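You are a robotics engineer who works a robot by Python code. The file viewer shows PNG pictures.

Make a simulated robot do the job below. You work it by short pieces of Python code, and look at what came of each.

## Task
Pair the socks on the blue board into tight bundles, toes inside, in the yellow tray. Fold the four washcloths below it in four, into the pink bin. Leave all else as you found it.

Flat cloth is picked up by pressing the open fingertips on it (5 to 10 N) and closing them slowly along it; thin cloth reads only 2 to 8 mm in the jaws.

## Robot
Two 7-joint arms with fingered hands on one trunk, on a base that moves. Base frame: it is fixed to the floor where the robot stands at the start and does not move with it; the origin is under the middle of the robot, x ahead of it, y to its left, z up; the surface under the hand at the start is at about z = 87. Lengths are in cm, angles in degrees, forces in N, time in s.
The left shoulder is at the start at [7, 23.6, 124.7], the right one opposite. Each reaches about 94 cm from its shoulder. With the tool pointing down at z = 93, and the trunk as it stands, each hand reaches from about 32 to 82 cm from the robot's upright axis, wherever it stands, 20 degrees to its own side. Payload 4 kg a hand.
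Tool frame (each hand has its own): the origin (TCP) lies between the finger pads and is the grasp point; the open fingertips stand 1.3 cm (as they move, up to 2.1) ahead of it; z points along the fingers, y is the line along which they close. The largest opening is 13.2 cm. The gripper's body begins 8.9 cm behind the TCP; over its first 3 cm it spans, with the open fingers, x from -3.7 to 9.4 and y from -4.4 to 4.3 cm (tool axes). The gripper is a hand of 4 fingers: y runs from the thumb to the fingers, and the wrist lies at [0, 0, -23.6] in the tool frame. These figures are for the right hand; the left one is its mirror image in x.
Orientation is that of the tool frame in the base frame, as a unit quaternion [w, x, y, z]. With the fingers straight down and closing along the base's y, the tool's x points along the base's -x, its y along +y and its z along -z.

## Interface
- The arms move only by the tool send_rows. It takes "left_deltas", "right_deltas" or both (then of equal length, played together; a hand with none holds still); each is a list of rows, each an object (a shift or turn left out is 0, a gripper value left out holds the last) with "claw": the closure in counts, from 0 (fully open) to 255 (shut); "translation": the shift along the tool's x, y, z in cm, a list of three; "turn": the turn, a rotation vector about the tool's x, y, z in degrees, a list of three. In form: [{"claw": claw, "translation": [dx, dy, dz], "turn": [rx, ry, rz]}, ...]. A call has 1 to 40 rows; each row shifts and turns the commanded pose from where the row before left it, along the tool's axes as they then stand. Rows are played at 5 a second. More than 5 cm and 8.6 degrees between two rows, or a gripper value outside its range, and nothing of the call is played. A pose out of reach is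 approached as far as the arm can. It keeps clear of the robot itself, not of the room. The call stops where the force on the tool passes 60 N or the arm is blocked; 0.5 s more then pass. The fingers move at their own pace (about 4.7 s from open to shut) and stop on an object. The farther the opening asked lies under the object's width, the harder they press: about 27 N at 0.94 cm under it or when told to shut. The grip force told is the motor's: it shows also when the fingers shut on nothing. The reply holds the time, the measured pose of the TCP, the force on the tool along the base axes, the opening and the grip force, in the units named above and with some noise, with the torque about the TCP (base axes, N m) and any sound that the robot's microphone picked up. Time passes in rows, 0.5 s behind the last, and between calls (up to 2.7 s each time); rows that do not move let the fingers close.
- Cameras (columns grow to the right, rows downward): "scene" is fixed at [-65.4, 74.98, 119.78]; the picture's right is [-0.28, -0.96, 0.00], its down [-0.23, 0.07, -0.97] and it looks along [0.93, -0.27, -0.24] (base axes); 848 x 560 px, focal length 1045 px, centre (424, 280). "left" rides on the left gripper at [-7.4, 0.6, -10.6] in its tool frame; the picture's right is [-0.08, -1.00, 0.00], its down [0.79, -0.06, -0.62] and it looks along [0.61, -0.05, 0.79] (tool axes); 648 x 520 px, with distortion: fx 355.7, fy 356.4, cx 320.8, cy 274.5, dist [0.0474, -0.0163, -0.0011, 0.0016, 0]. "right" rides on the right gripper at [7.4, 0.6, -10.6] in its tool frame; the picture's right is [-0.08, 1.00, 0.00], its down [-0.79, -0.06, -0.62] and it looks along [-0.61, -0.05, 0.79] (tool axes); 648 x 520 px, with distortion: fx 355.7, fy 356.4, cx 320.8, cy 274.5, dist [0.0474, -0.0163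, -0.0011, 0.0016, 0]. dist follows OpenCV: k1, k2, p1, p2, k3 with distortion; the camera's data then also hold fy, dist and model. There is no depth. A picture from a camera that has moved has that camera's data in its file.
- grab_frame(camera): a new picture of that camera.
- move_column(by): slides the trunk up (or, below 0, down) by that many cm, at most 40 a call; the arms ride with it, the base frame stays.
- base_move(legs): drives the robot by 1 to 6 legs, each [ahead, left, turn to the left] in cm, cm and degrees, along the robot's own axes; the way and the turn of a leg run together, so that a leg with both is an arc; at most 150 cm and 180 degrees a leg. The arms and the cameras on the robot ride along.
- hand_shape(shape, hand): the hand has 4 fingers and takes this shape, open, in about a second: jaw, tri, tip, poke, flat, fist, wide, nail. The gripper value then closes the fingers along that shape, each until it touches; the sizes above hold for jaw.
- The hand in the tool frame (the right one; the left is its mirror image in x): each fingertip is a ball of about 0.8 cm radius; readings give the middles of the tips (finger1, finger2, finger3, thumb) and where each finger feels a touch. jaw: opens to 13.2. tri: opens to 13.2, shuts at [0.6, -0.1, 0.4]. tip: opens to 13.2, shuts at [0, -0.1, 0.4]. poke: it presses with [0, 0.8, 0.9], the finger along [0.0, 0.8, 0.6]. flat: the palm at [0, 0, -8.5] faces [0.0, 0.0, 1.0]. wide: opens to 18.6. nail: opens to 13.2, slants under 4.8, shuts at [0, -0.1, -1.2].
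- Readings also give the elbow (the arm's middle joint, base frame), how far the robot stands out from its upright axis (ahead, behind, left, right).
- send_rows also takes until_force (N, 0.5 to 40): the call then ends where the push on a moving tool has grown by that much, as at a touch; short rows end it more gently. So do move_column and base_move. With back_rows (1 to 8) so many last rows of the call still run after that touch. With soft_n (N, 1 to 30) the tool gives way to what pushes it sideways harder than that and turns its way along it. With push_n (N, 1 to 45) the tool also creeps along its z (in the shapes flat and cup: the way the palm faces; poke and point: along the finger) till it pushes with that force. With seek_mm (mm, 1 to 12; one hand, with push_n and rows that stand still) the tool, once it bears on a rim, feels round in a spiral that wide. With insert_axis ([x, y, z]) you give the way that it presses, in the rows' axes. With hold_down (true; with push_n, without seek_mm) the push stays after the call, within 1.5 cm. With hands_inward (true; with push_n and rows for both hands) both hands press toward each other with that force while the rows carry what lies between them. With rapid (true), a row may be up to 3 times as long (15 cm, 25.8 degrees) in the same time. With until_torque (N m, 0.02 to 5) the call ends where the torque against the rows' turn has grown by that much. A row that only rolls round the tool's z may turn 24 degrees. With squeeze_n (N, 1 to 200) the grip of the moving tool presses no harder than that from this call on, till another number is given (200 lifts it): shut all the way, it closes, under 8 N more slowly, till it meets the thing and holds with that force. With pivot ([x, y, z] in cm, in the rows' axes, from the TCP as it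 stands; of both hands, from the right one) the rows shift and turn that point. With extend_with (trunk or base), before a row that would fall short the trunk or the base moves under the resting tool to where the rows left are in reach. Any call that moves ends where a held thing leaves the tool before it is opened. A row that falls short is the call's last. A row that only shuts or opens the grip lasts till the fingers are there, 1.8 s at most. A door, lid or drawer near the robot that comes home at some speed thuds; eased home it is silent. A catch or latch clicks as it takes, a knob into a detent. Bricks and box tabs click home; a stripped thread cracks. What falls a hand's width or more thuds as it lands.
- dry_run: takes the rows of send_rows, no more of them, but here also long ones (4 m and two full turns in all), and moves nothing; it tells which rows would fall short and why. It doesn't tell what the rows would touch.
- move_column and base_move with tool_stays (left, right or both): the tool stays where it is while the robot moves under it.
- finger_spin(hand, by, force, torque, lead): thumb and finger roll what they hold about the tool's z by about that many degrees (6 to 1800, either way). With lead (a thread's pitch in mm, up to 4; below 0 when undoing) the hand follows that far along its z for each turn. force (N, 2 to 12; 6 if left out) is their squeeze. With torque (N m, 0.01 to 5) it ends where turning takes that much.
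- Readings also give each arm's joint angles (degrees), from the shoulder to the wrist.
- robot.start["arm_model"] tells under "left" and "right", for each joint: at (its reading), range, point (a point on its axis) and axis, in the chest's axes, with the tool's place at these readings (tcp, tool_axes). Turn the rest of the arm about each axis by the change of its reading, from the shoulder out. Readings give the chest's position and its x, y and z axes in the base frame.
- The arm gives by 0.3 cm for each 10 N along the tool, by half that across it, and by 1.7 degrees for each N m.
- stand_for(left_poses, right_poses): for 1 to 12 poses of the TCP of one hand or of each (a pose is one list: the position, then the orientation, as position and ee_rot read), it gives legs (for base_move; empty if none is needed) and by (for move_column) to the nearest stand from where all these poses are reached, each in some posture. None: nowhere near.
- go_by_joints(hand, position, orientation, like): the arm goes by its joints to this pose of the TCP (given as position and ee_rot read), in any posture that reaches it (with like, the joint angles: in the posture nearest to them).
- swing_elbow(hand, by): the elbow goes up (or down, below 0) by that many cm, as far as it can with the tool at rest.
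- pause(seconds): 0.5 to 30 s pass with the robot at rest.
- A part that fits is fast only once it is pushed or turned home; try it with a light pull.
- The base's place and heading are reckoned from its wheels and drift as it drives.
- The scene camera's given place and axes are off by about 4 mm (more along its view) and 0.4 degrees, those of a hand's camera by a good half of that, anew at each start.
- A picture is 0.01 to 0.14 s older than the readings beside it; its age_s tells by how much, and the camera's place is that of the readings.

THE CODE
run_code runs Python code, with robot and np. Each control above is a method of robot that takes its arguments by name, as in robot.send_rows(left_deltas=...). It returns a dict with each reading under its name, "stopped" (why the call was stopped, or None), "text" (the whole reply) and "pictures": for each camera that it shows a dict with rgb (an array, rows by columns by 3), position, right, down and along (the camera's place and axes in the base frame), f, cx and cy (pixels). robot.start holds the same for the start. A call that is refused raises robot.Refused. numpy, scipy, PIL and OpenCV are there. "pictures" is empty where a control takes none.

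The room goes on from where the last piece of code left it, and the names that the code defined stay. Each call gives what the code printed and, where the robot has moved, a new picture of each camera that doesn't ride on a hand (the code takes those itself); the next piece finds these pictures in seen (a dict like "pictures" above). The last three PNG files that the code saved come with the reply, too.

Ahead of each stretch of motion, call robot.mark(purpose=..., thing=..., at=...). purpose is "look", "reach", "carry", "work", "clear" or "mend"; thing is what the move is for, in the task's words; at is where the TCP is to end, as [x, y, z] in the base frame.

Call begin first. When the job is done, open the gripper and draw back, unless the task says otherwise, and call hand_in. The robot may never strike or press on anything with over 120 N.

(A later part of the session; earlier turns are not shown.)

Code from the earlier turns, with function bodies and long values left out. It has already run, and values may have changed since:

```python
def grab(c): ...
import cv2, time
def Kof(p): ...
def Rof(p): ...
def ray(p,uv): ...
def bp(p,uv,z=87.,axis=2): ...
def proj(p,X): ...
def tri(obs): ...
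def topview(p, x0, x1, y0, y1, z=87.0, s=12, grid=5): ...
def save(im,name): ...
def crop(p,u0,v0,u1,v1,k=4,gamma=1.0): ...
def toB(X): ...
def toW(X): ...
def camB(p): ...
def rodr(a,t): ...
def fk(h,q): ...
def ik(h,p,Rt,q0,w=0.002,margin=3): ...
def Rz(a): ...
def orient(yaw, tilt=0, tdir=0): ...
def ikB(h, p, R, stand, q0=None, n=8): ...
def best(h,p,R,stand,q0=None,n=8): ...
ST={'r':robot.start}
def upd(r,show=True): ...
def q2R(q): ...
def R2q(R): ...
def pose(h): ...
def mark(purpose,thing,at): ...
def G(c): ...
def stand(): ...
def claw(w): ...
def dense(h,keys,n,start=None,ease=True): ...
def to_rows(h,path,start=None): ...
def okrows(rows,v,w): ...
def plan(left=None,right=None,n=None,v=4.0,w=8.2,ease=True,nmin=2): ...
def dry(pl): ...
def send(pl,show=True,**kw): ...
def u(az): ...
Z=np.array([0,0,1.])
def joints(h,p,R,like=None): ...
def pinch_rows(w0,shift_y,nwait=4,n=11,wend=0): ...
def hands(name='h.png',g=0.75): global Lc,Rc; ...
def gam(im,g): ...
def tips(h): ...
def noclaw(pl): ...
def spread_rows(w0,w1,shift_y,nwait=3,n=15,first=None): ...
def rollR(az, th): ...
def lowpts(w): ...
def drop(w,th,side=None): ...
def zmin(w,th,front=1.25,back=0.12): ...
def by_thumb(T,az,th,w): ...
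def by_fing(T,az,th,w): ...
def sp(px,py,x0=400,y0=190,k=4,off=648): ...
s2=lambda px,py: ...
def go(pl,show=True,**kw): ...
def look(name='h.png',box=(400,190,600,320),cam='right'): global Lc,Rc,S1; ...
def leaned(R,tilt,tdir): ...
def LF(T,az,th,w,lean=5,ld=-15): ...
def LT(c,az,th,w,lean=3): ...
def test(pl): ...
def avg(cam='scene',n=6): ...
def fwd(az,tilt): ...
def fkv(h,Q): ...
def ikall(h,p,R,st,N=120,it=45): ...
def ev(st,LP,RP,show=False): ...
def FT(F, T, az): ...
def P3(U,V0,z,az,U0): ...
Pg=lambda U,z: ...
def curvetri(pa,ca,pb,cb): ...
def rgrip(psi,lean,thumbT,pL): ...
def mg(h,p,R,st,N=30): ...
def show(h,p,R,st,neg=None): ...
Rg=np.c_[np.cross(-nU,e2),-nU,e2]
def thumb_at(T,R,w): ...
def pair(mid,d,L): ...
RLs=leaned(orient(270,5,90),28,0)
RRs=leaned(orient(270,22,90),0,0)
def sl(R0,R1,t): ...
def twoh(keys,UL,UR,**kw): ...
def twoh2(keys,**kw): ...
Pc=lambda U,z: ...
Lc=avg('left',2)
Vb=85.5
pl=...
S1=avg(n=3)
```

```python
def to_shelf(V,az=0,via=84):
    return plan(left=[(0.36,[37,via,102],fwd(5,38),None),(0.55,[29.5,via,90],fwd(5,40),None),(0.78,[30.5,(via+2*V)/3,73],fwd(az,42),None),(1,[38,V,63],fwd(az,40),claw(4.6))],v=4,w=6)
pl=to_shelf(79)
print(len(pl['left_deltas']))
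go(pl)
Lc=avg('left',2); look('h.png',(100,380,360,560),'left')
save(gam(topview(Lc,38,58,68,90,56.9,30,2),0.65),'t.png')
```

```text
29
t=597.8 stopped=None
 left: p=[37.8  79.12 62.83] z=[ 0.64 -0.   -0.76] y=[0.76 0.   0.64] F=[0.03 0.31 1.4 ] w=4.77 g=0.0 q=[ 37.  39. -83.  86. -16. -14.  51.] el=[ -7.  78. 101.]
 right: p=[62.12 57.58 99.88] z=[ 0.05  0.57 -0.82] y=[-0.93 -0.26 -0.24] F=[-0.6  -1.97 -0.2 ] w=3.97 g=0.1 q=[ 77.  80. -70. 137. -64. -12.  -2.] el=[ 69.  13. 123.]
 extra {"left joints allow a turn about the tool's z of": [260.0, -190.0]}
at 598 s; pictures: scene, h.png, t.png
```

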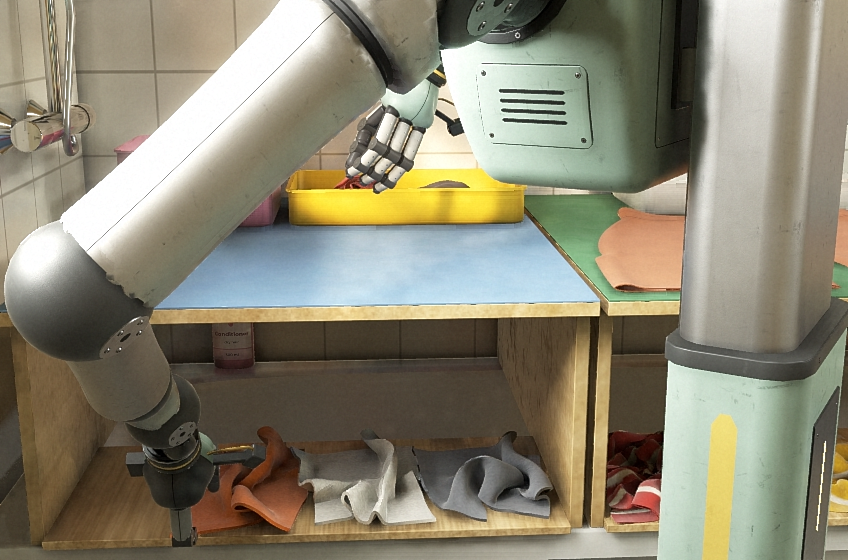

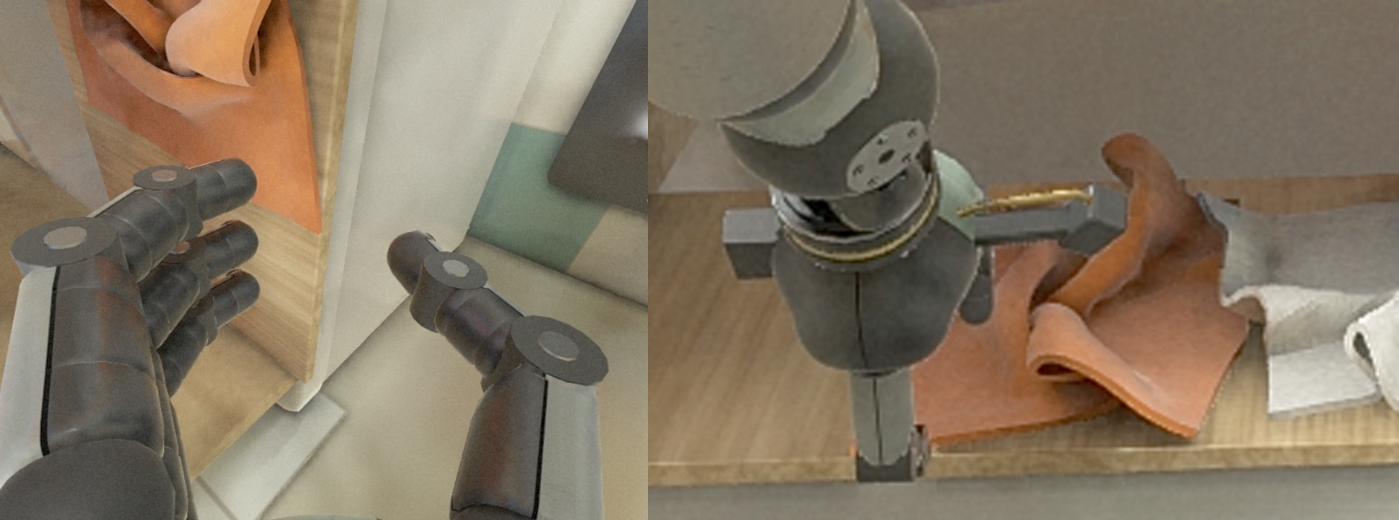

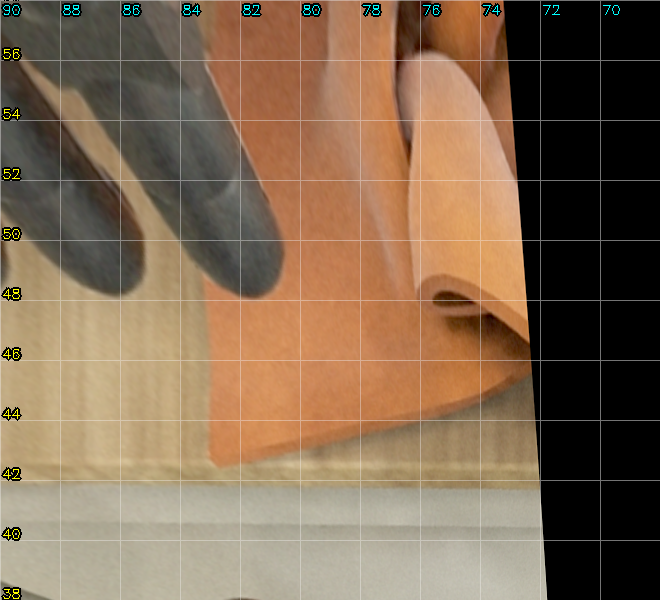

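```python
def shelf_pick(Uf,V,az=0,E=42.2):
    Pg=lambda U,z:P3(U,V,z,az,Uf)
    Ut=E-1.05
    dz=(Uf-Ut)*np.tan(np.radians(35))
    p1,R1,c1=FT(Pg(Uf-1.8,61.8),Pg(Ut-2,61.8-dz-0.3),az)
    p2,R2,c2=FT(Pg(Uf,58.7),Pg(Ut,58.7-dz),az)
    go(plan(left=[(0.55,p1,R1,c1),(1,p2,R2,c2)],v=2,w=4,nmin=7),show=False,squeeze_n=12)
    r=send(plan(left=[(1,p2-1.7*Z,R2,None)],n=7,ease=False),show=False,until_force=2.5)
    zf=tips('left')[:3,2].mean()-0.06; print('touch',zf+0.06,r['stopped'],np.array(r['left_wrist_force']))
    if not r['stopped'] or zf>58.3: return False
    k=[]
    for s,U_,zt in [(0.12,Uf-0.1,zf-dz+0.2),(0.5,(Uf+43)/2,zf-2.45),(0.85,E+0.9,zf-2.35),(1,E+0.2,zf-2.3)]:
        k.append((s,*FT(Pg(U_,zf),Pg(Ut,zt),az)))
    pl=plan(left=k,n=int(8+1.6*(Uf-E)),ease=False); pl['left_deltas']=[{}]+pl['left_deltas']
    go(pl,show=False,push_n=4,squeeze_n=8); print(tips('left'))
    look('h0.png',(100,380,360,560),'left')
    k=[(0.5,*FT(Pg(E-0.3,zf),Pg(Ut-0.25,zf-2.0),az))]
    k.append((1,k[0][1]+np.array([-0.5,0,0.4]),k[0][2],255))
    pl=plan(left=k,n=5,ease=False); pl['left_deltas']+=[{}]*2
    go(pl,squeeze_n=8)
    look('h.png',(100,380,360,560),'left'); return True
shelf_pick(46.9,79.0)
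```

```text
touch 57.79462346616489 stopped in row 6 (left hand): the force on the tool changed by as much as was asked; the commanded pose now lies on the row's line, as far along as the tool got [-0.1  0.3  2.8]
[[42.47 76.59 57.76]
 [42.43 78.84 57.78]
 [42.53 81.13 57.76]
 [41.16 78.88 55.34]]
t=607.0 stopped=None
 left: p=[40.42 79.01 57.28] z=[ 0.93 -0.   -0.37] y=[0.37 0.   0.93] F=[0.  0.  1.8] w=0.47 g=8.2 q=[ 24.  23. -78.  49.   9.  28.  39.] el=[-3. 70. 94.]
 right: p=[62.13 57.57 99.88] z=[ 0.05  0.57 -0.82] y=[-0.93 -0.26 -0.24] F=[-1.05 -2.27  0.1 ] w=3.97 g=0.0 q=[ 77.  80. -70. 137. -64. -12.  -2.] el=[ 69.  13. 123.]
 extra {'left_mean force': [-0.05, 0.14, 1.77], 'right_mean force': [-1.34, -1.96, -0.05], "left joints allow a turn about the tool's z of": [270.0, -250.0]}
at 607 s; pictures: scene, h0.png, h.png
```

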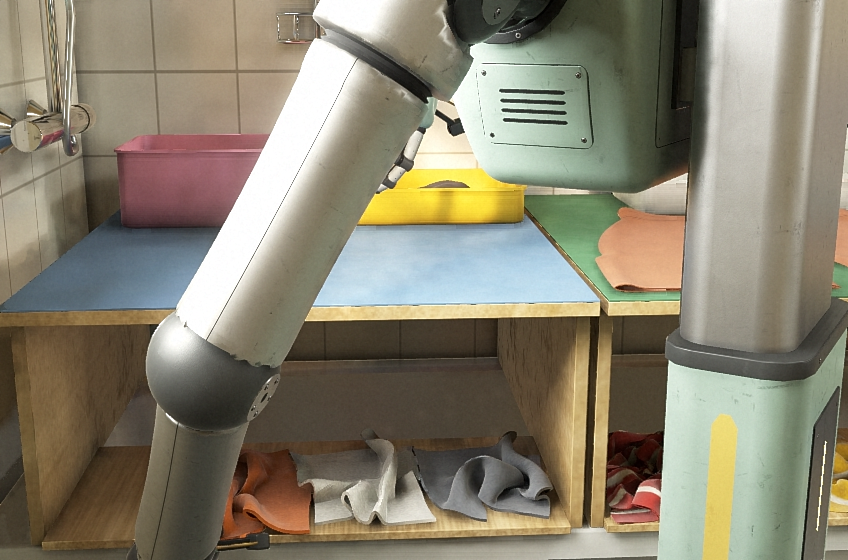

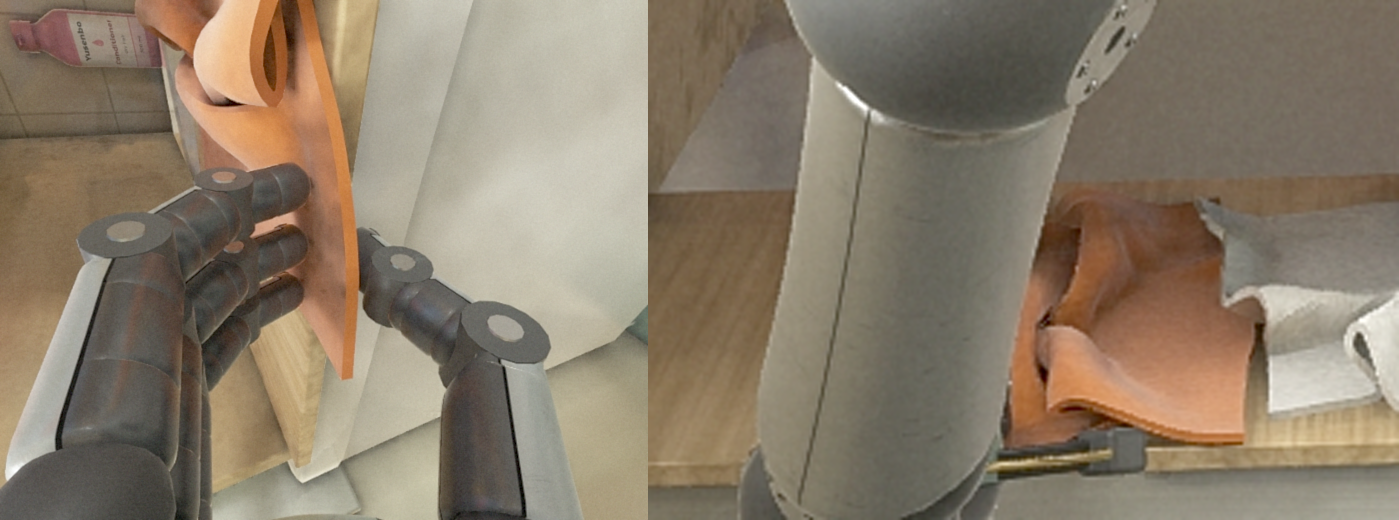

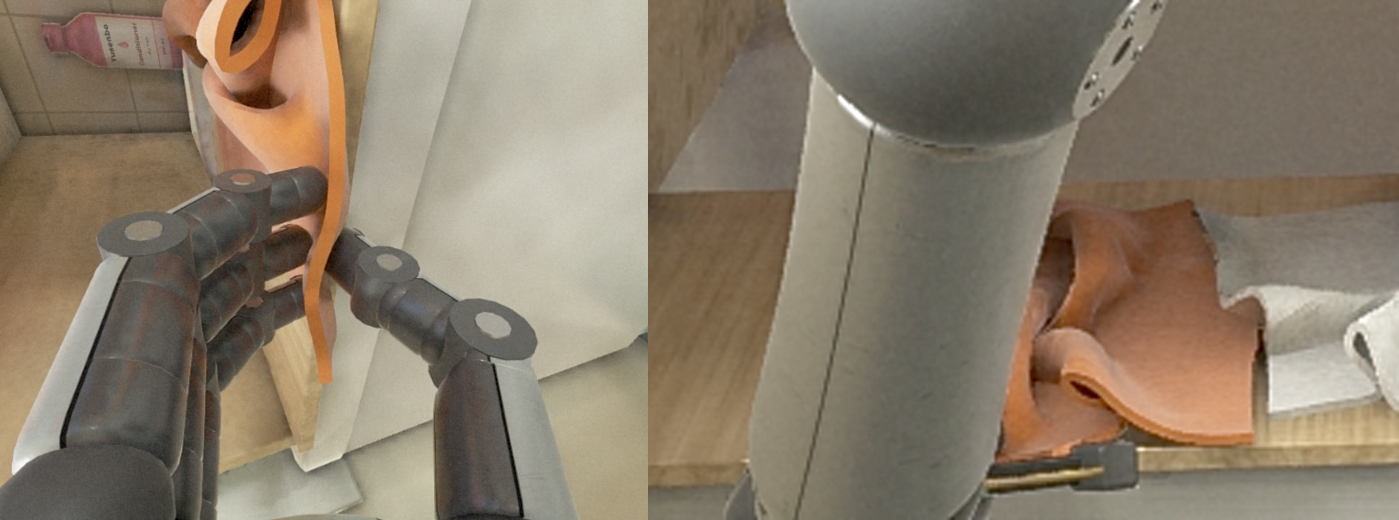

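```python
mark('carry','orange washcloth',[52,77,121.5])
p0,_=pose('left')
pl=plan(left=[(0.35,[38.3,p0[1]+0.5,63],fwd(2,55),None),(1,[32,82,80],fwd(5,40),None)],v=2.4,w=5)
go(pl)
if ST['r']['left_gripper_width']>0.05 and not ST['r']['stopped']:
    upd(robot.move_column(by=19))
    look('h.png',(0,130,500,560),'left')
```

```text
t=611.1 stopped=None
 left: p=[31.95 82.03 80.01] z=[ 0.64  0.05 -0.76] y=[0.76 0.07 0.65] F=[-0.16  0.27  1.1 ] w=0.4 g=7.8 q=[ 43.  59. -72. 116. -33. -23.  70.] el=[-16.  81. 110.]
 right: p=[62.08 57.6  99.9 ] z=[ 0.05  0.57 -0.82] y=[-0.93 -0.26 -0.25] F=[-0.81 -2.42 -0.2 ] w=3.97 g=0.1 q=[ 77.  80. -70. 137. -64. -12.  -1.] el=[ 69.  13. 123.]
 extra {"left joints allow a turn about the tool's z of": [250.0, -110.0]}
t=614.2 stopped=None
 left: p=[32.05 82.06 98.9 ] z=[ 0.64  0.05 -0.76] y=[0.76 0.07 0.65] F=[-0.2   0.47  0.9 ] w=0.4 g=8.4 q=[ 44.  59. -72. 116. -33. -23.  70.] el=[-16.  81. 129.]
 right: p=[ 62.12  57.64 118.78] z=[ 0.05  0.57 -0.82] y=[-0.93 -0.26 -0.24] F=[-0.57 -2.58  0.4 ] w=3.97 g=0.1 q=[ 77.  80. -71. 137. -64. -12.  -1.] el=[ 69.  13. 142.]
at 615 s; pictures: scene, h.png
```

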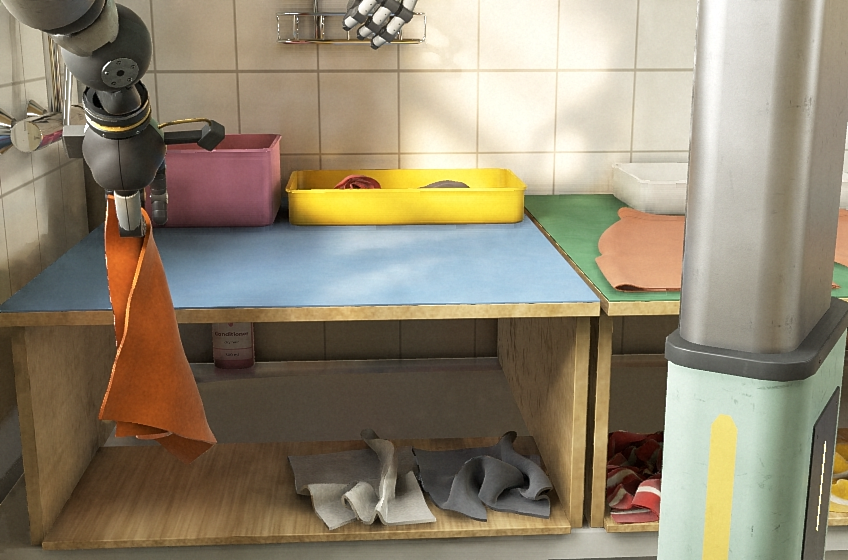

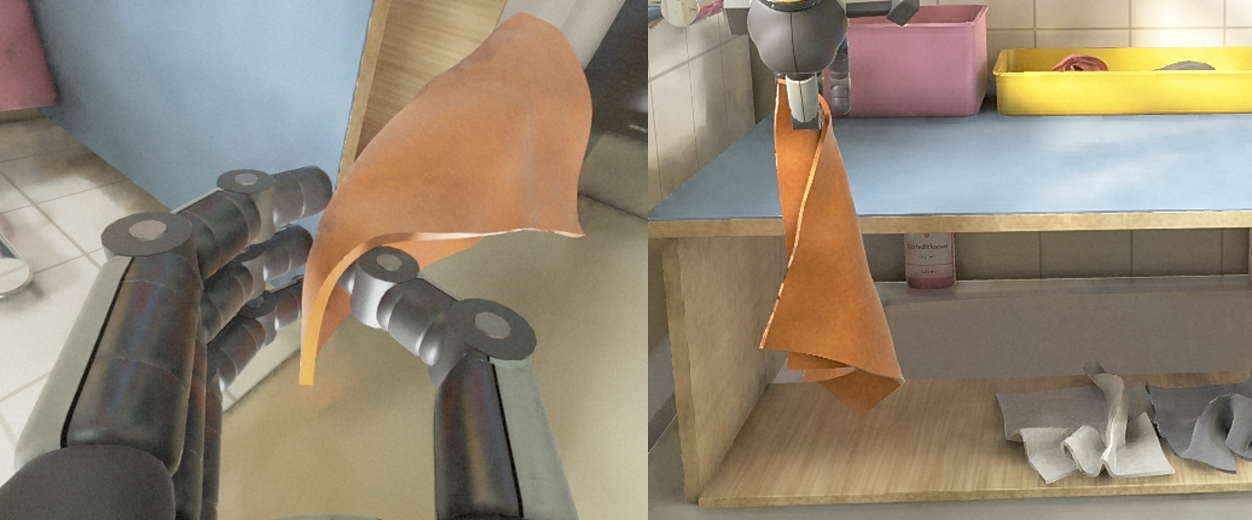

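```python
def turn_lift(zh=120.0,V0=82):
    hang=np.array([52,77,zh]);Rh=leaned(orient(150),28,0)
    return plan(left=[(0.3,[31,V0,110],leaned(orient(-58),20,0),None),(0.62,[35,(V0+77)/2,zh],leaned(orient(-130),12,20),None),(1,hang,Rh,None)],
        right=[(0.5,[61,58,107],leaned(orient(190),45,88),None),(1,[54,59,101.5],Rg,claw(4))],v=3,w=8.4,ease=False)
pl=turn_lift(); print(len(pl['left_deltas']))
go(pl)
upd(robot.pause(seconds=1.0),False)
S1=avg(n=2);Lc=G('left');Rc=avg('right',2)
save(crop(S1,130,0,400,300,3,0.8),'c.png'); save(gam(np.hstack([Lc['rgb'],Rc['rgb']]),0.75),'a.png')
```

```text
28
t=624.2 stopped=None
 left: p=[ 51.94  77.03 120.1 ] z=[ 0.47  0.   -0.88] y=[-0.77  0.5  -0.4 ] F=[-0.05  0.71  1.  ] w=0.22 g=8.4 q=[ 112.   18. -110.  100.  -48.    4.  -89.] el=[ 10.  83. 155.]
 right: p=[ 54.06  58.99 101.58] z=[ 0.    0.88 -0.48] y=[-1.  0. -0.] F=[-1.45 -2.77  0.5 ] w=3.97 g=0.2 q=[ 35.  75. -96. 127.  26. -18. -41.] el=[ 67.  12. 133.]
 extra {"left joints allow a turn about the tool's z of": [100.0, -270.0], "right joints allow a turn about the tool's z of": [210.0, -130.0]}
at 626 s; pictures: scene, c.png, a.png
```

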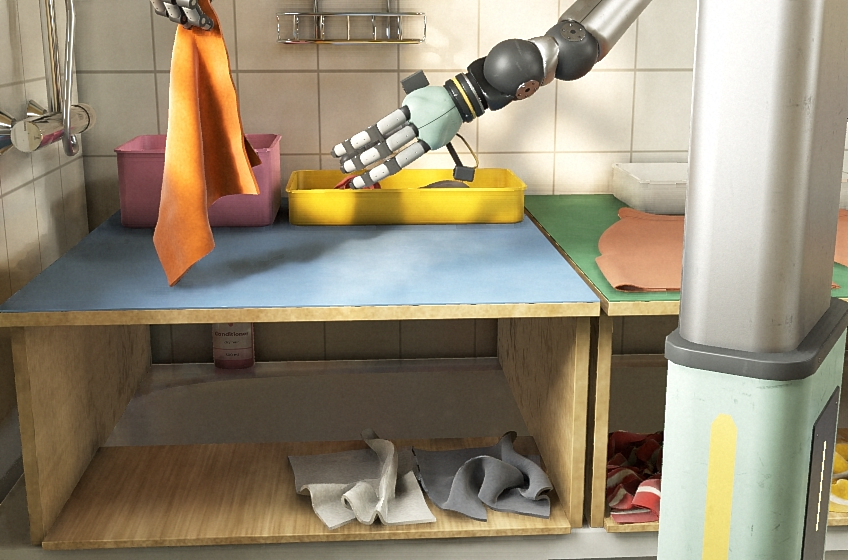

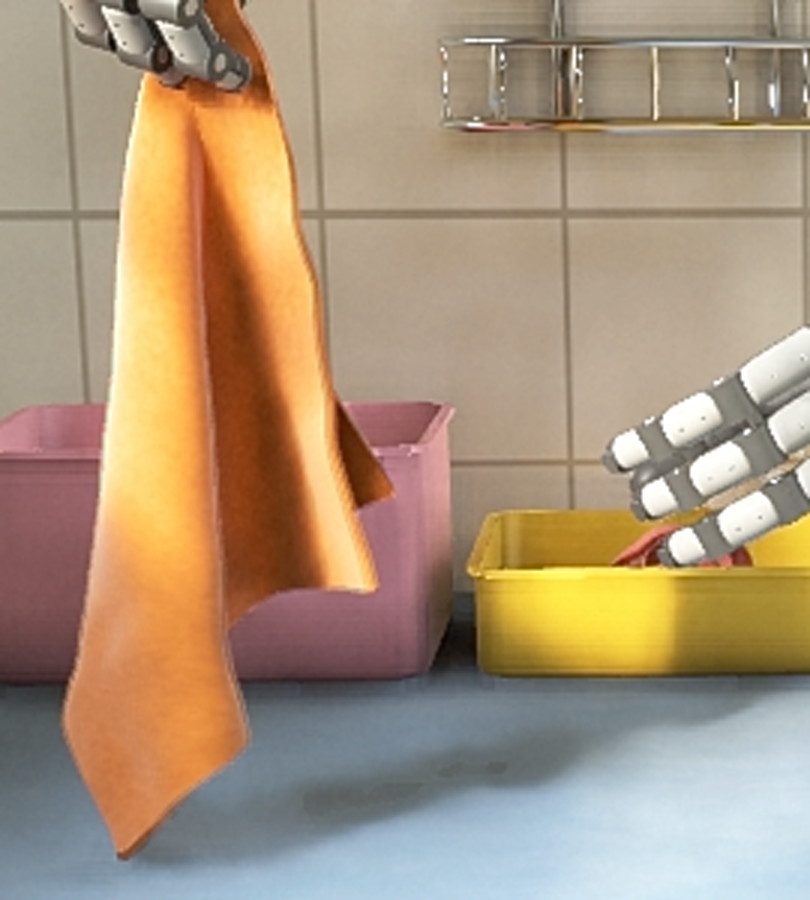

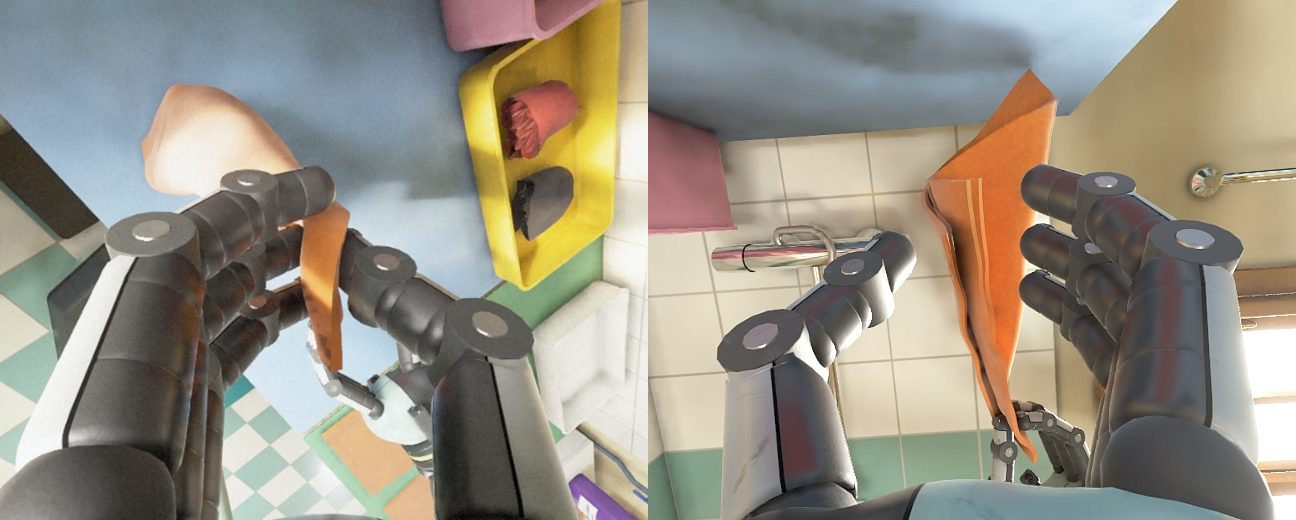

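```python
save(crop(Rc,255,150,375,330,6,0.7),'a.png'); save(crop(S1,190,110,280,220,8,0.8),'c.png')
def sc(uv): return (uv[0]+3.5,uv[1]+4.5)   # scene pixel -> arm-consistent pixel
print('D',tri([(Rc,(333,178)),(S1,sc((255.7,196.5)))]))
```

```text
D (array([53.49, 71.35, 97.59]), [0.14705614567586567, 0.14705614567584216])
at 626 s; pictures: a.png, c.png
```

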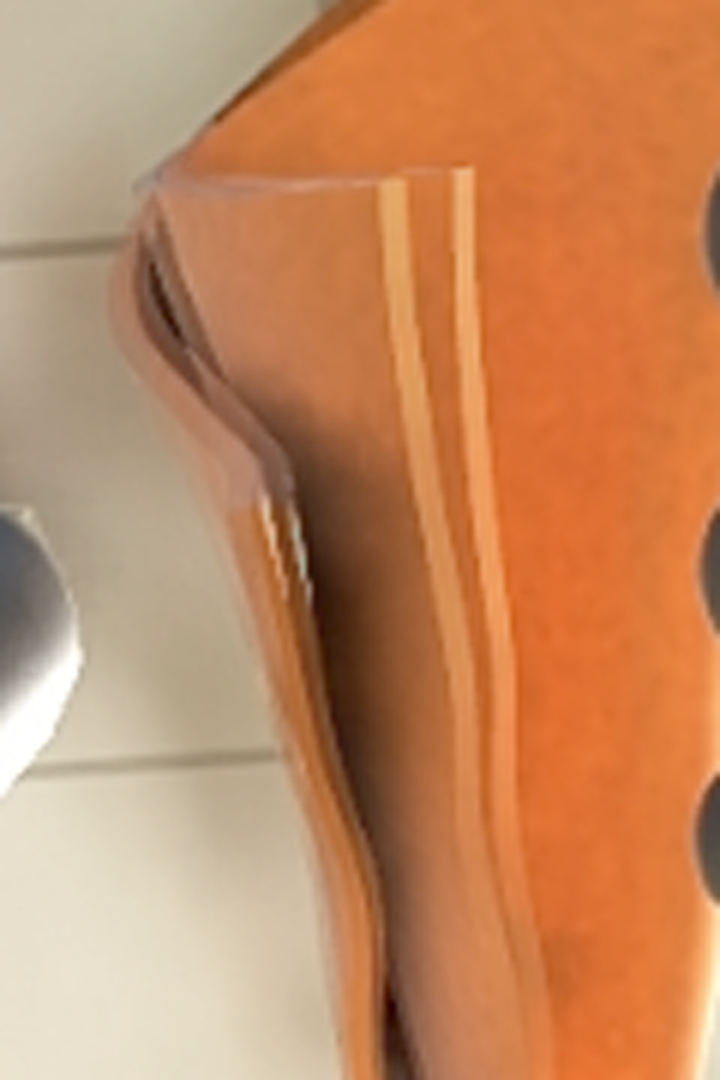

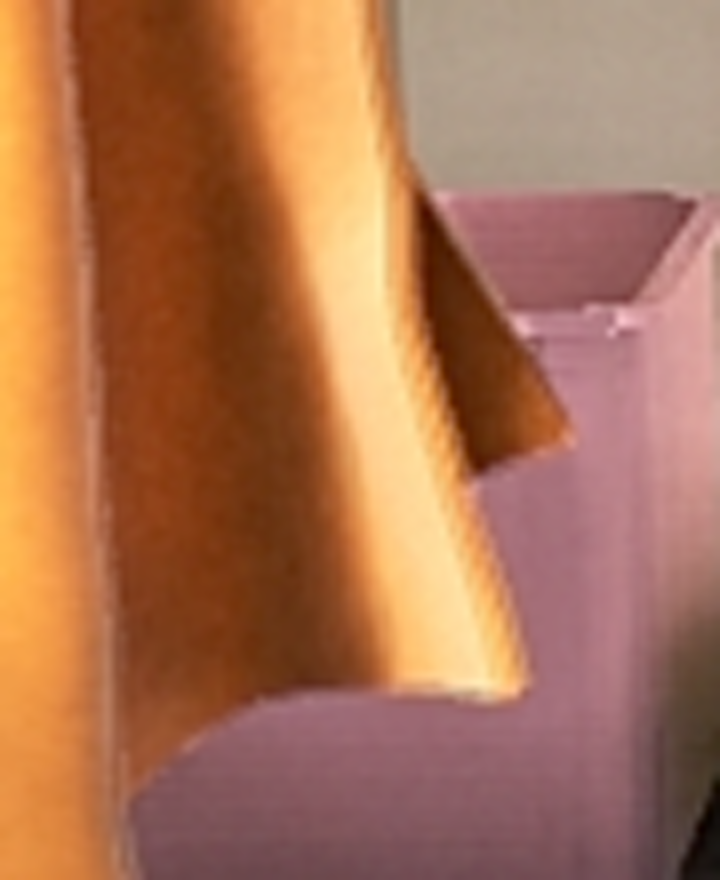

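```python
Rc=G('right');S1=G('scene');Rc2=G('right')
print(np.abs(Rc['rgb'][150:330,255:375].astype(int)-Rc2['rgb'][150:330,255:375]).mean())
save(np.hstack([crop(Rc,255,150,375,330,5,0.7),crop(Rc2,255,150,375,330,5,0.7)]),'a.png'); save(crop(S1,190,110,280,220,8,0.8),'c.png')
```

```text
11.787145061728395
at 629 s; pictures: a.png, c.png
```

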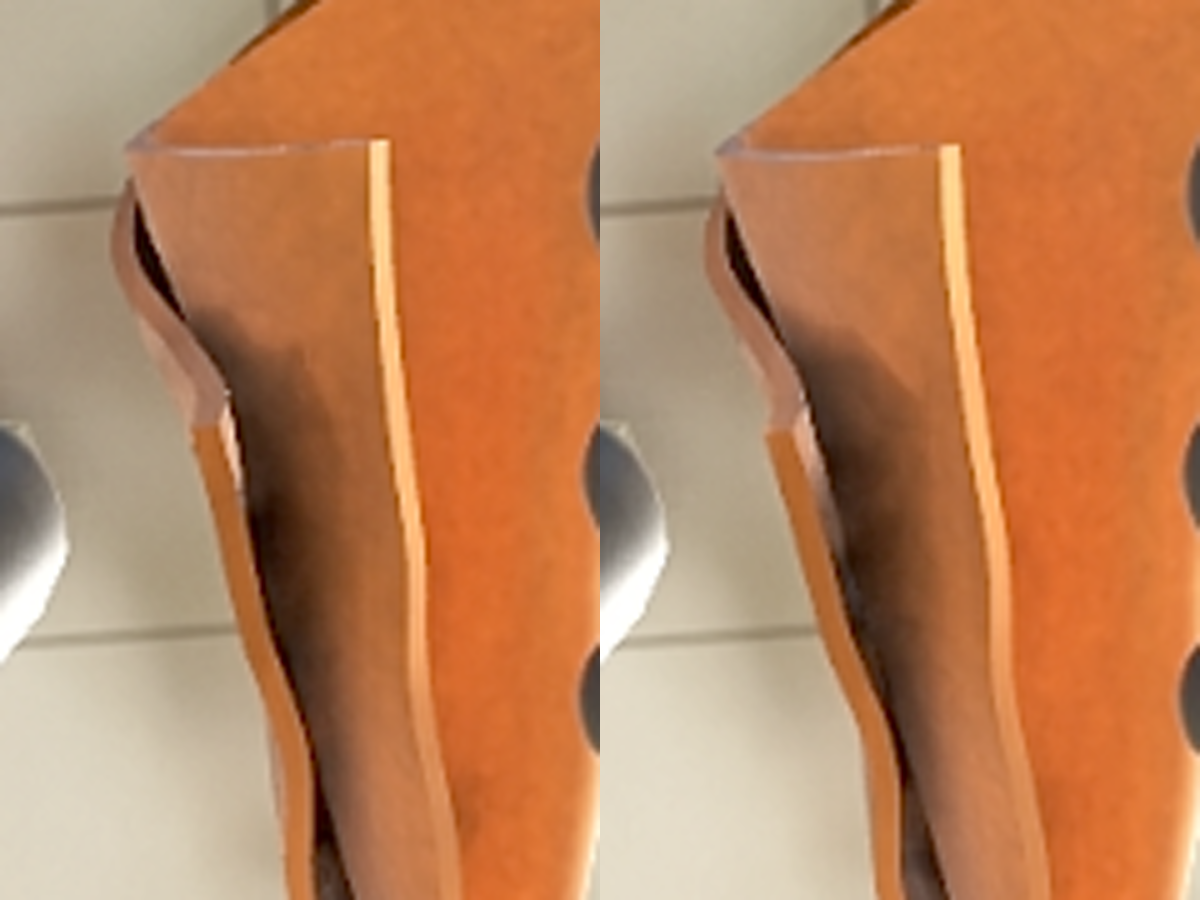

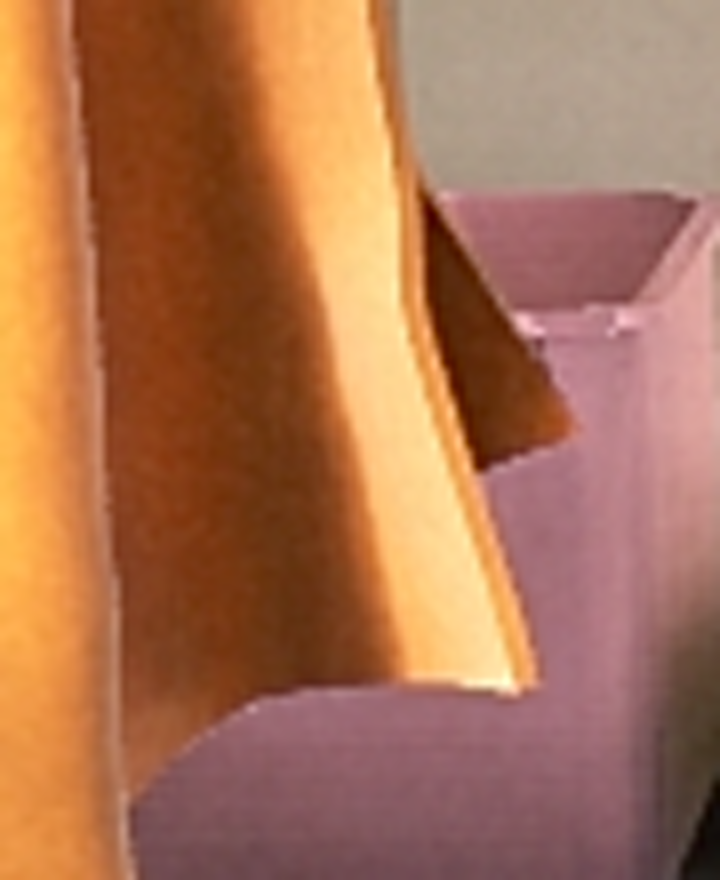

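```python
f=lambda P:[(255+x/5,150+y/5) for x,y in P]; g=lambda P:[sc((190+x/8,110+y/8)) for x,y in P]
side=curvetri(Rc,f([(365,143),(372,280),(392,440),(402,560),(408,700)]),S1,g([(528,692),(485,540),(440,400),(410,290),(395,120),(375,0)]))
bot=curvetri(Rc,f([(365,143),(290,150),(210,155),(135,152)]),S1,g([(528,692),(400,685),(290,688),(240,710),(130,800)]))
print(side);print(bot)
print('B',tri([(Rc,f([(200,428)])[0]),(S1,g([(578,435)])[0])]))
Dc=side[0,:3]
e1=side[2,:3]-Dc;e1/=np.linalg.norm(e1);e2=bot[2,:3]-Dc;e2-=e1*(e1@e2);e2/=np.linalg.norm(e2)
nO=np.cross(e1,e2); nO*=np.sign(nO[1]); print(e1,e2,nO)
for azt in (45,52,60):
  for pitch in (20,30,40):
    zt=np.cos(np.radians(pitch))*u(azt)-np.sin(np.radians(pitch))*Z; y=u(azt+90); R=np.c_[np.cross(y,zt),y,zt]
    T=Dc+2.0*e1+2.0*e2-1.1*nO
    pl=plan(right=[(0.6,*thumb_at(T-4*zt,R,3.0)),(1,*thumb_at(T,R,2.8))],v=2,w=5)
    print(azt,pitch,test(pl))
```

```text
[[ 53.86  71.41  97.75   0.03]
 [ 53.88  71.88  99.57   0.19]
 [ 53.73  72.48 101.88   0.17]
 [ 53.69  72.91 103.72   0.16]
 [ 53.72  72.99 105.9    0.2 ]]
[[53.89 73.85 97.51  0.03]
 [55.1  75.21 97.4   0.89]
 [56.39 75.36 97.38  2.33]
 [57.6  75.51 97.23  2.77]]
B (array([ 56.31,  70.57, 101.3 ]), [0.13281501045605776, 0.1328150104560607])
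[-0.03  0.25  0.97] [ 0.55  0.82 -0.19] [-0.84  0.52 -0.16]
45 20 (True, 'every row is in reach')
45 30 (True, 'every row is in reach')
45 40 (True, 'every row is in reach')
52 20 (True, 'every row is in reach')
52 30 (True, 'every row is in reach')
52 40 (True, 'every row is in reach')
60 20 (True, 'every row is in reach')
60 30 (True, 'every row is in reach')
60 40 (True, 'every row is in reach')
at 629 s; pictures: scene
```

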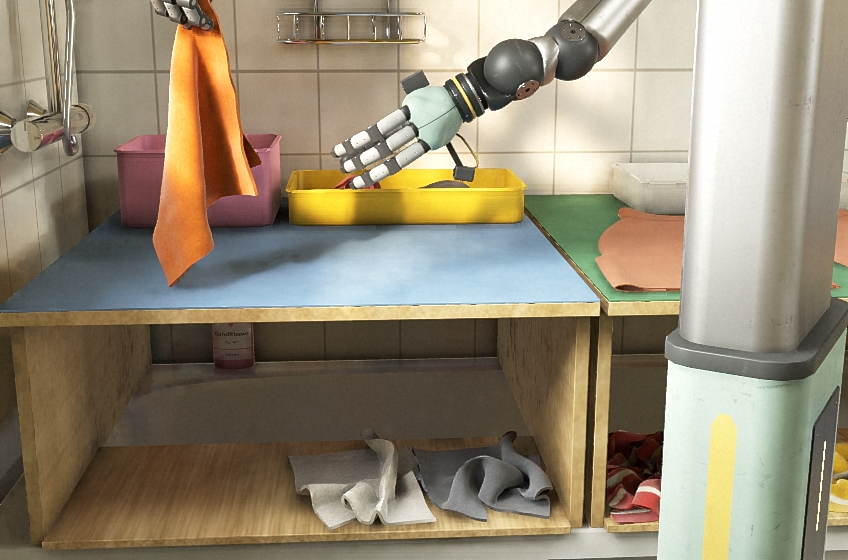

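```python
def sideR(azt,pitch):
    zt=np.cos(np.radians(pitch))*u(azt)-np.sin(np.radians(pitch))*Z; y=u(azt+90); return np.c_[np.cross(y,zt),y,zt]
Ra=sideR(52,18)
G0=Dc+1.9*e1+2.0*Ra[:,2]
mark('reach','orange washcloth',G0)
go(plan(right=[(1,G0+0.5*Ra[:,1]-4.6*Ra[:,2],Ra,claw(3.2))],v=2,w=5.5))
Rc=G('right');S1=G('scene')
im=gam(Rc['rgb'],0.7).copy()
for X in (Dc,G0):
    x,y=proj(Rc,X); cv2.circle(im,(int(x),int(y)),3,(0,0,255),-1)
save(cv2.resize(im[90:390,170:470],None,fx=3,fy=3),'a.png');save(crop(S1,170,100,350,240,5,0.8),'c.png')
```

```text
t=631.7 stopped=None
 left: p=[ 51.92  77.02 120.11] z=[ 0.47  0.   -0.88] y=[-0.77  0.5  -0.41] F=[-0.01  0.51  1.2 ] w=0.22 g=7.9 q=[ 112.   18. -110.  100.  -49.    4.  -89.] el=[ 10.  83. 154.]
 right: p=[ 51.87  70.32 100.35] z=[ 0.58  0.75 -0.31] y=[-0.79  0.62  0.  ] F=[-1.1  -3.92  0.3 ] w=3.25 g=0.0 q=[ 16.  27. -82. 107.  78. -36. -78.] el=[ 52.  25. 112.]
 extra {"right joints allow a turn about the tool's z of": [270.0, -90.0]}
at 632 s; pictures: scene, a.png, c.png
```

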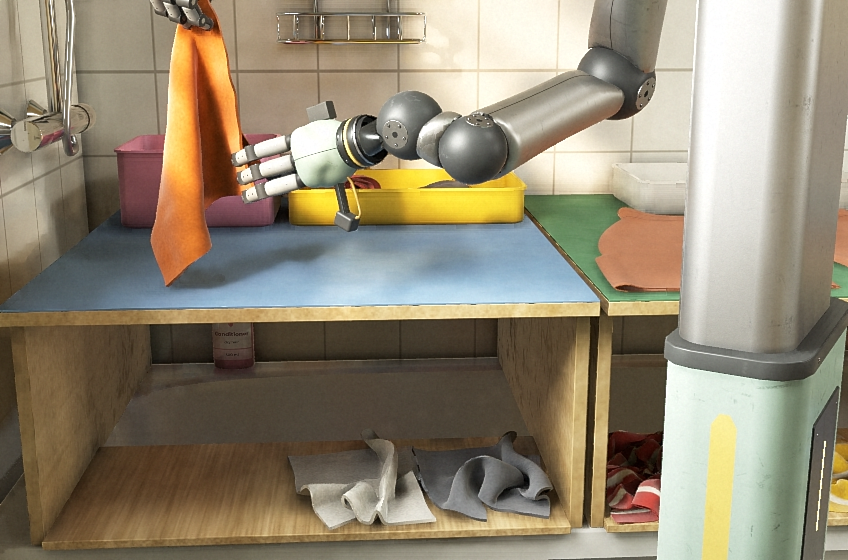

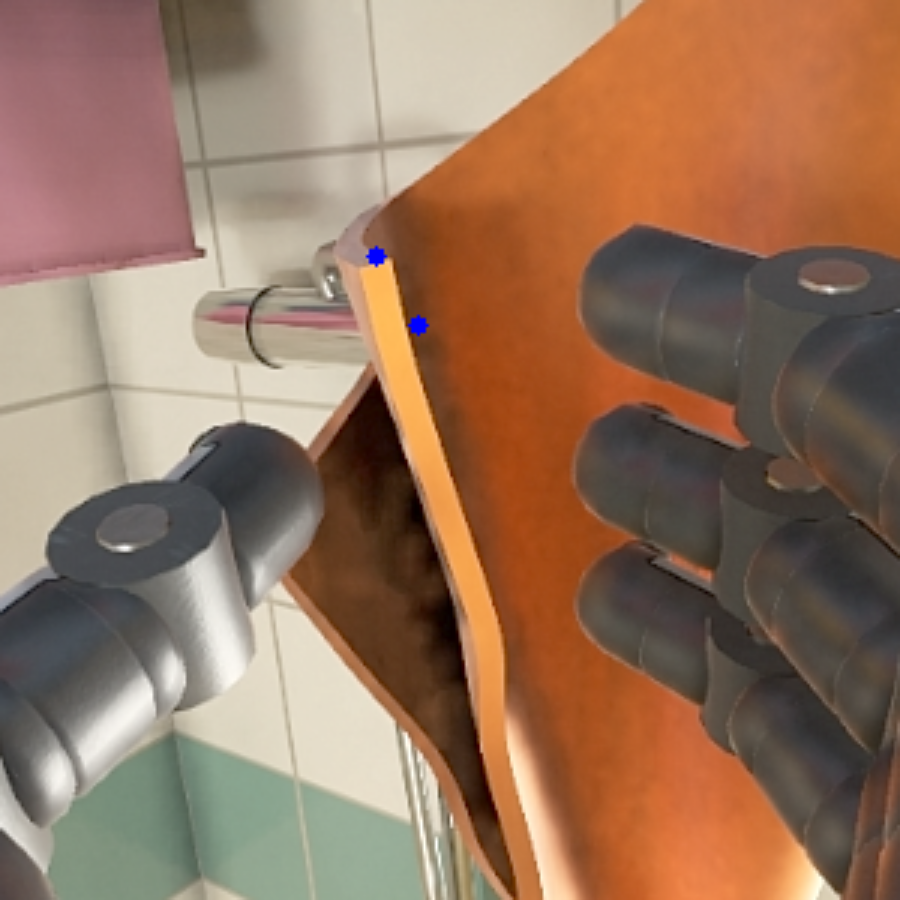

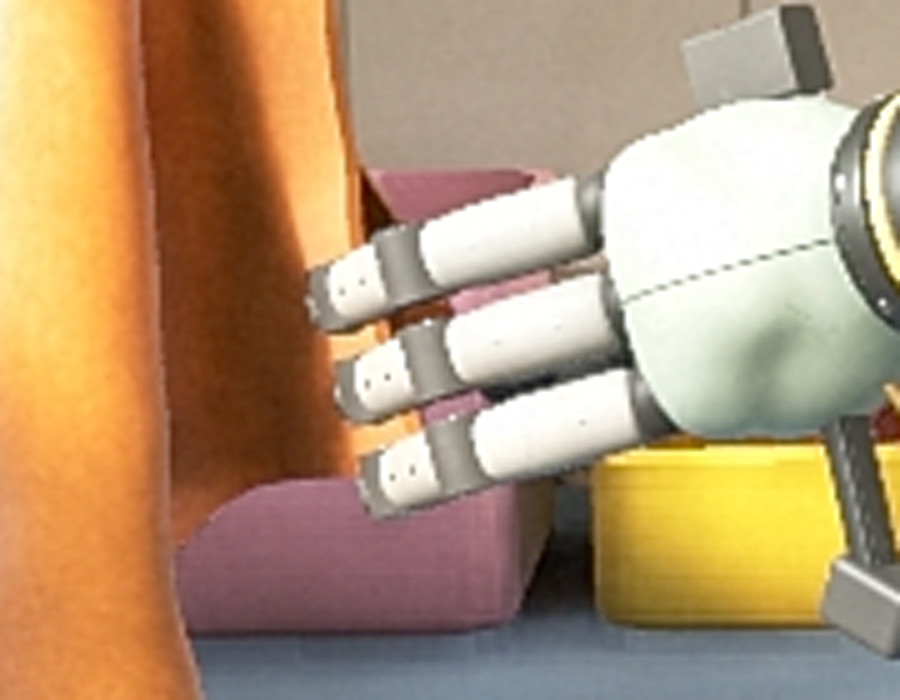

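```python
zt=Ra[:,2];y=Ra[:,1]
pl=plan(right=[(0.5,G0+0.25*y-0.35*zt,Ra,claw(3.0)),(1,G0-0.3*y-0.3*zt,Ra,255)],n=14,ease=False); pl['right_deltas']+=[{}]*2
go(pl,squeeze_n=8)
Rc=G('right');Lc=G('left')
save(np.hstack([crop(Rc,170,90,470,390,2,0.7),crop(Lc,170,120,470,420,2,0.7)]),'a.png')
print(np.linalg.norm(pose('left')[0]-pose('right')[0]))
```

```text
t=637.1 stopped=None
 left: p=[ 51.94  76.99 120.1 ] z=[ 0.47  0.   -0.88] y=[-0.77  0.5  -0.41] F=[-0.22  0.57  0.7 ] w=0.22 g=7.9 q=[ 112.   18. -110.  100.  -49.    4.  -89.] el=[ 10.  83. 154.]
 right: p=[55.01 72.92 99.14] z=[ 0.58  0.75 -0.31] y=[-0.79  0.61  0.  ] F=[-1.19 -3.53  0.8 ] w=0.47 g=8.2 q=[ 16.  27. -75. 102.  67. -36. -71.] el=[ 53.  26. 112.]
 extra {'left_mean force': [-0.08, 0.59, 0.89], 'right_mean force': [-1.96, -3.34, 0.65], "right joints allow a turn about the tool's z of": [270.0, -110.0]}
21.57054704915941
at 637 s; pictures: scene, a.png
```

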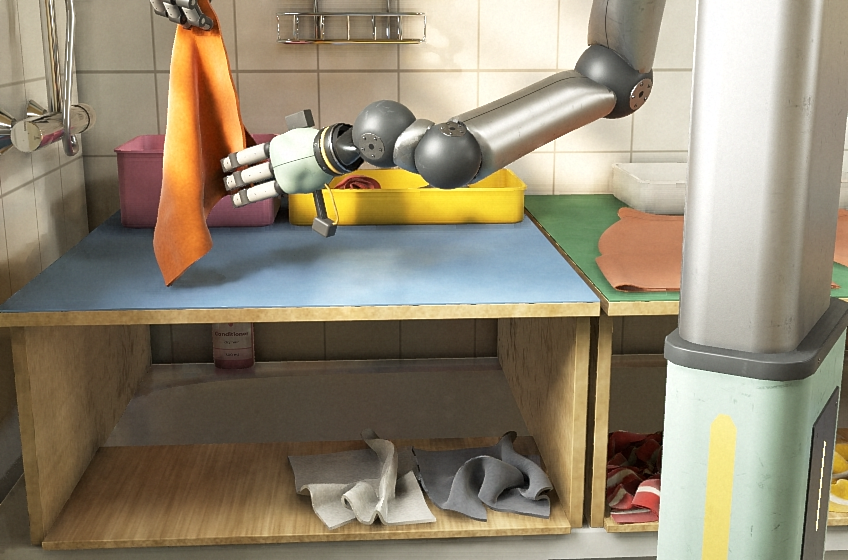

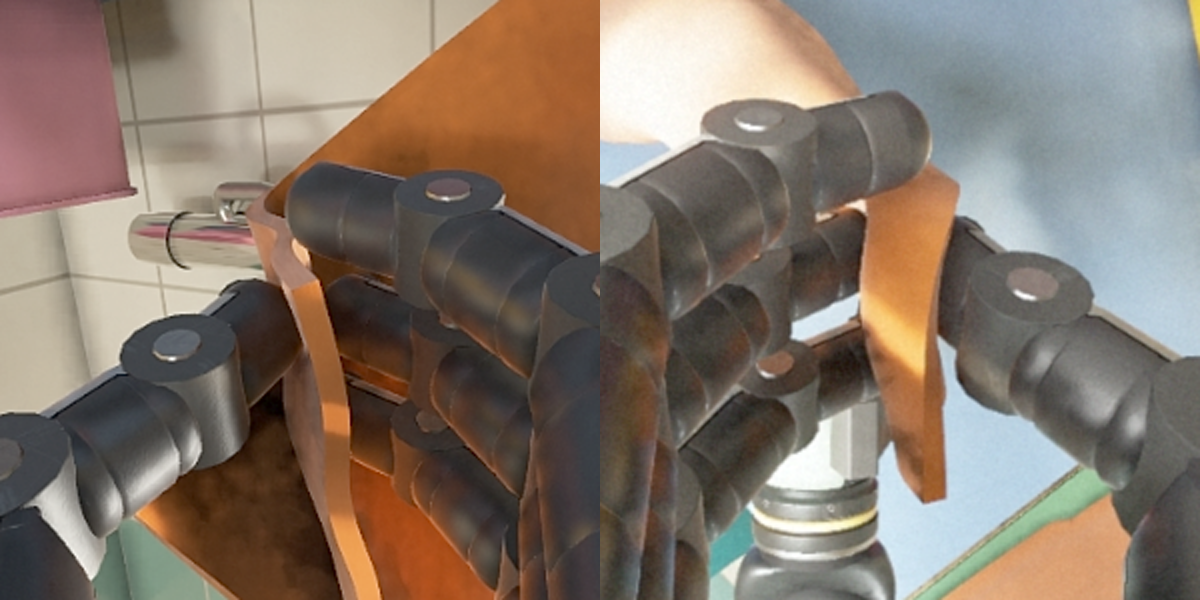

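```python
def spread(UL,UR,zR,dt,V=62):
    pL,RL=pose('left');pR,RR_=pose('right')
    a3=np.array([UL,V,zR-dt]);b3=np.array([UR,V,zR]);L1=np.linalg.norm(a3-b3);L0=np.linalg.norm(pL-pR)
    d0=(pR-pL)/L0;d1=(b3-a3)/L1;m0=(pL+pR)/2;m1=(a3+b3)/2
    kl=[];kr=[]
    for t in (.33,.66):
        d=(1-t)*d0+t*d1+np.array([0,-0.25,0])*np.sin(np.pi*t)
        a,b_=pair((1-t)*m0+t*m1+1.3*Z*np.sin(np.pi*t),d,min(L0,L1)-0.3)
        kl.append((t,a,sl(RL,RLs,t),None));kr.append((t,b_,sl(RR_,RRs,t),None))
    return plan(left=kl+[(1,a3,RLs,None)],right=kr+[(1,b3,RRs,None)],v=2,w=7)
pl=spread(38.5,59.6,113.6,2.1)
mark('work','orange washcloth',[38.5,62,111.5])
go(pl)
S1=G('scene'); hands('h.png')
```

```text
t=642.6 stopped=None
 left: p=[ 38.46  62.04 111.51] z=[ 0.46  0.09 -0.88] y=[ 0.03 -1.   -0.08] F=[1.17 0.25 1.4 ] w=0.09 g=8.8 q=[  98.   16. -104.  136.  -68.  -30.   62.] el=[ 12.  84. 147.]
 right: p=[ 59.65  61.97 113.58] z=[ 0.    0.38 -0.93] y=[-0.   -0.93 -0.38] F=[-1.29 -1.61 -0.5 ] w=0.0 g=7.9 q=[ 78.  60. -75. 125. -78. -13. -64.] el=[ 71.  25. 140.]
 extra {"left joints allow a turn about the tool's z of": [240.0, -110.0], "right joints allow a turn about the tool's z of": [230.0, -110.0]}
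at 643 s; pictures: scene, h.png
```

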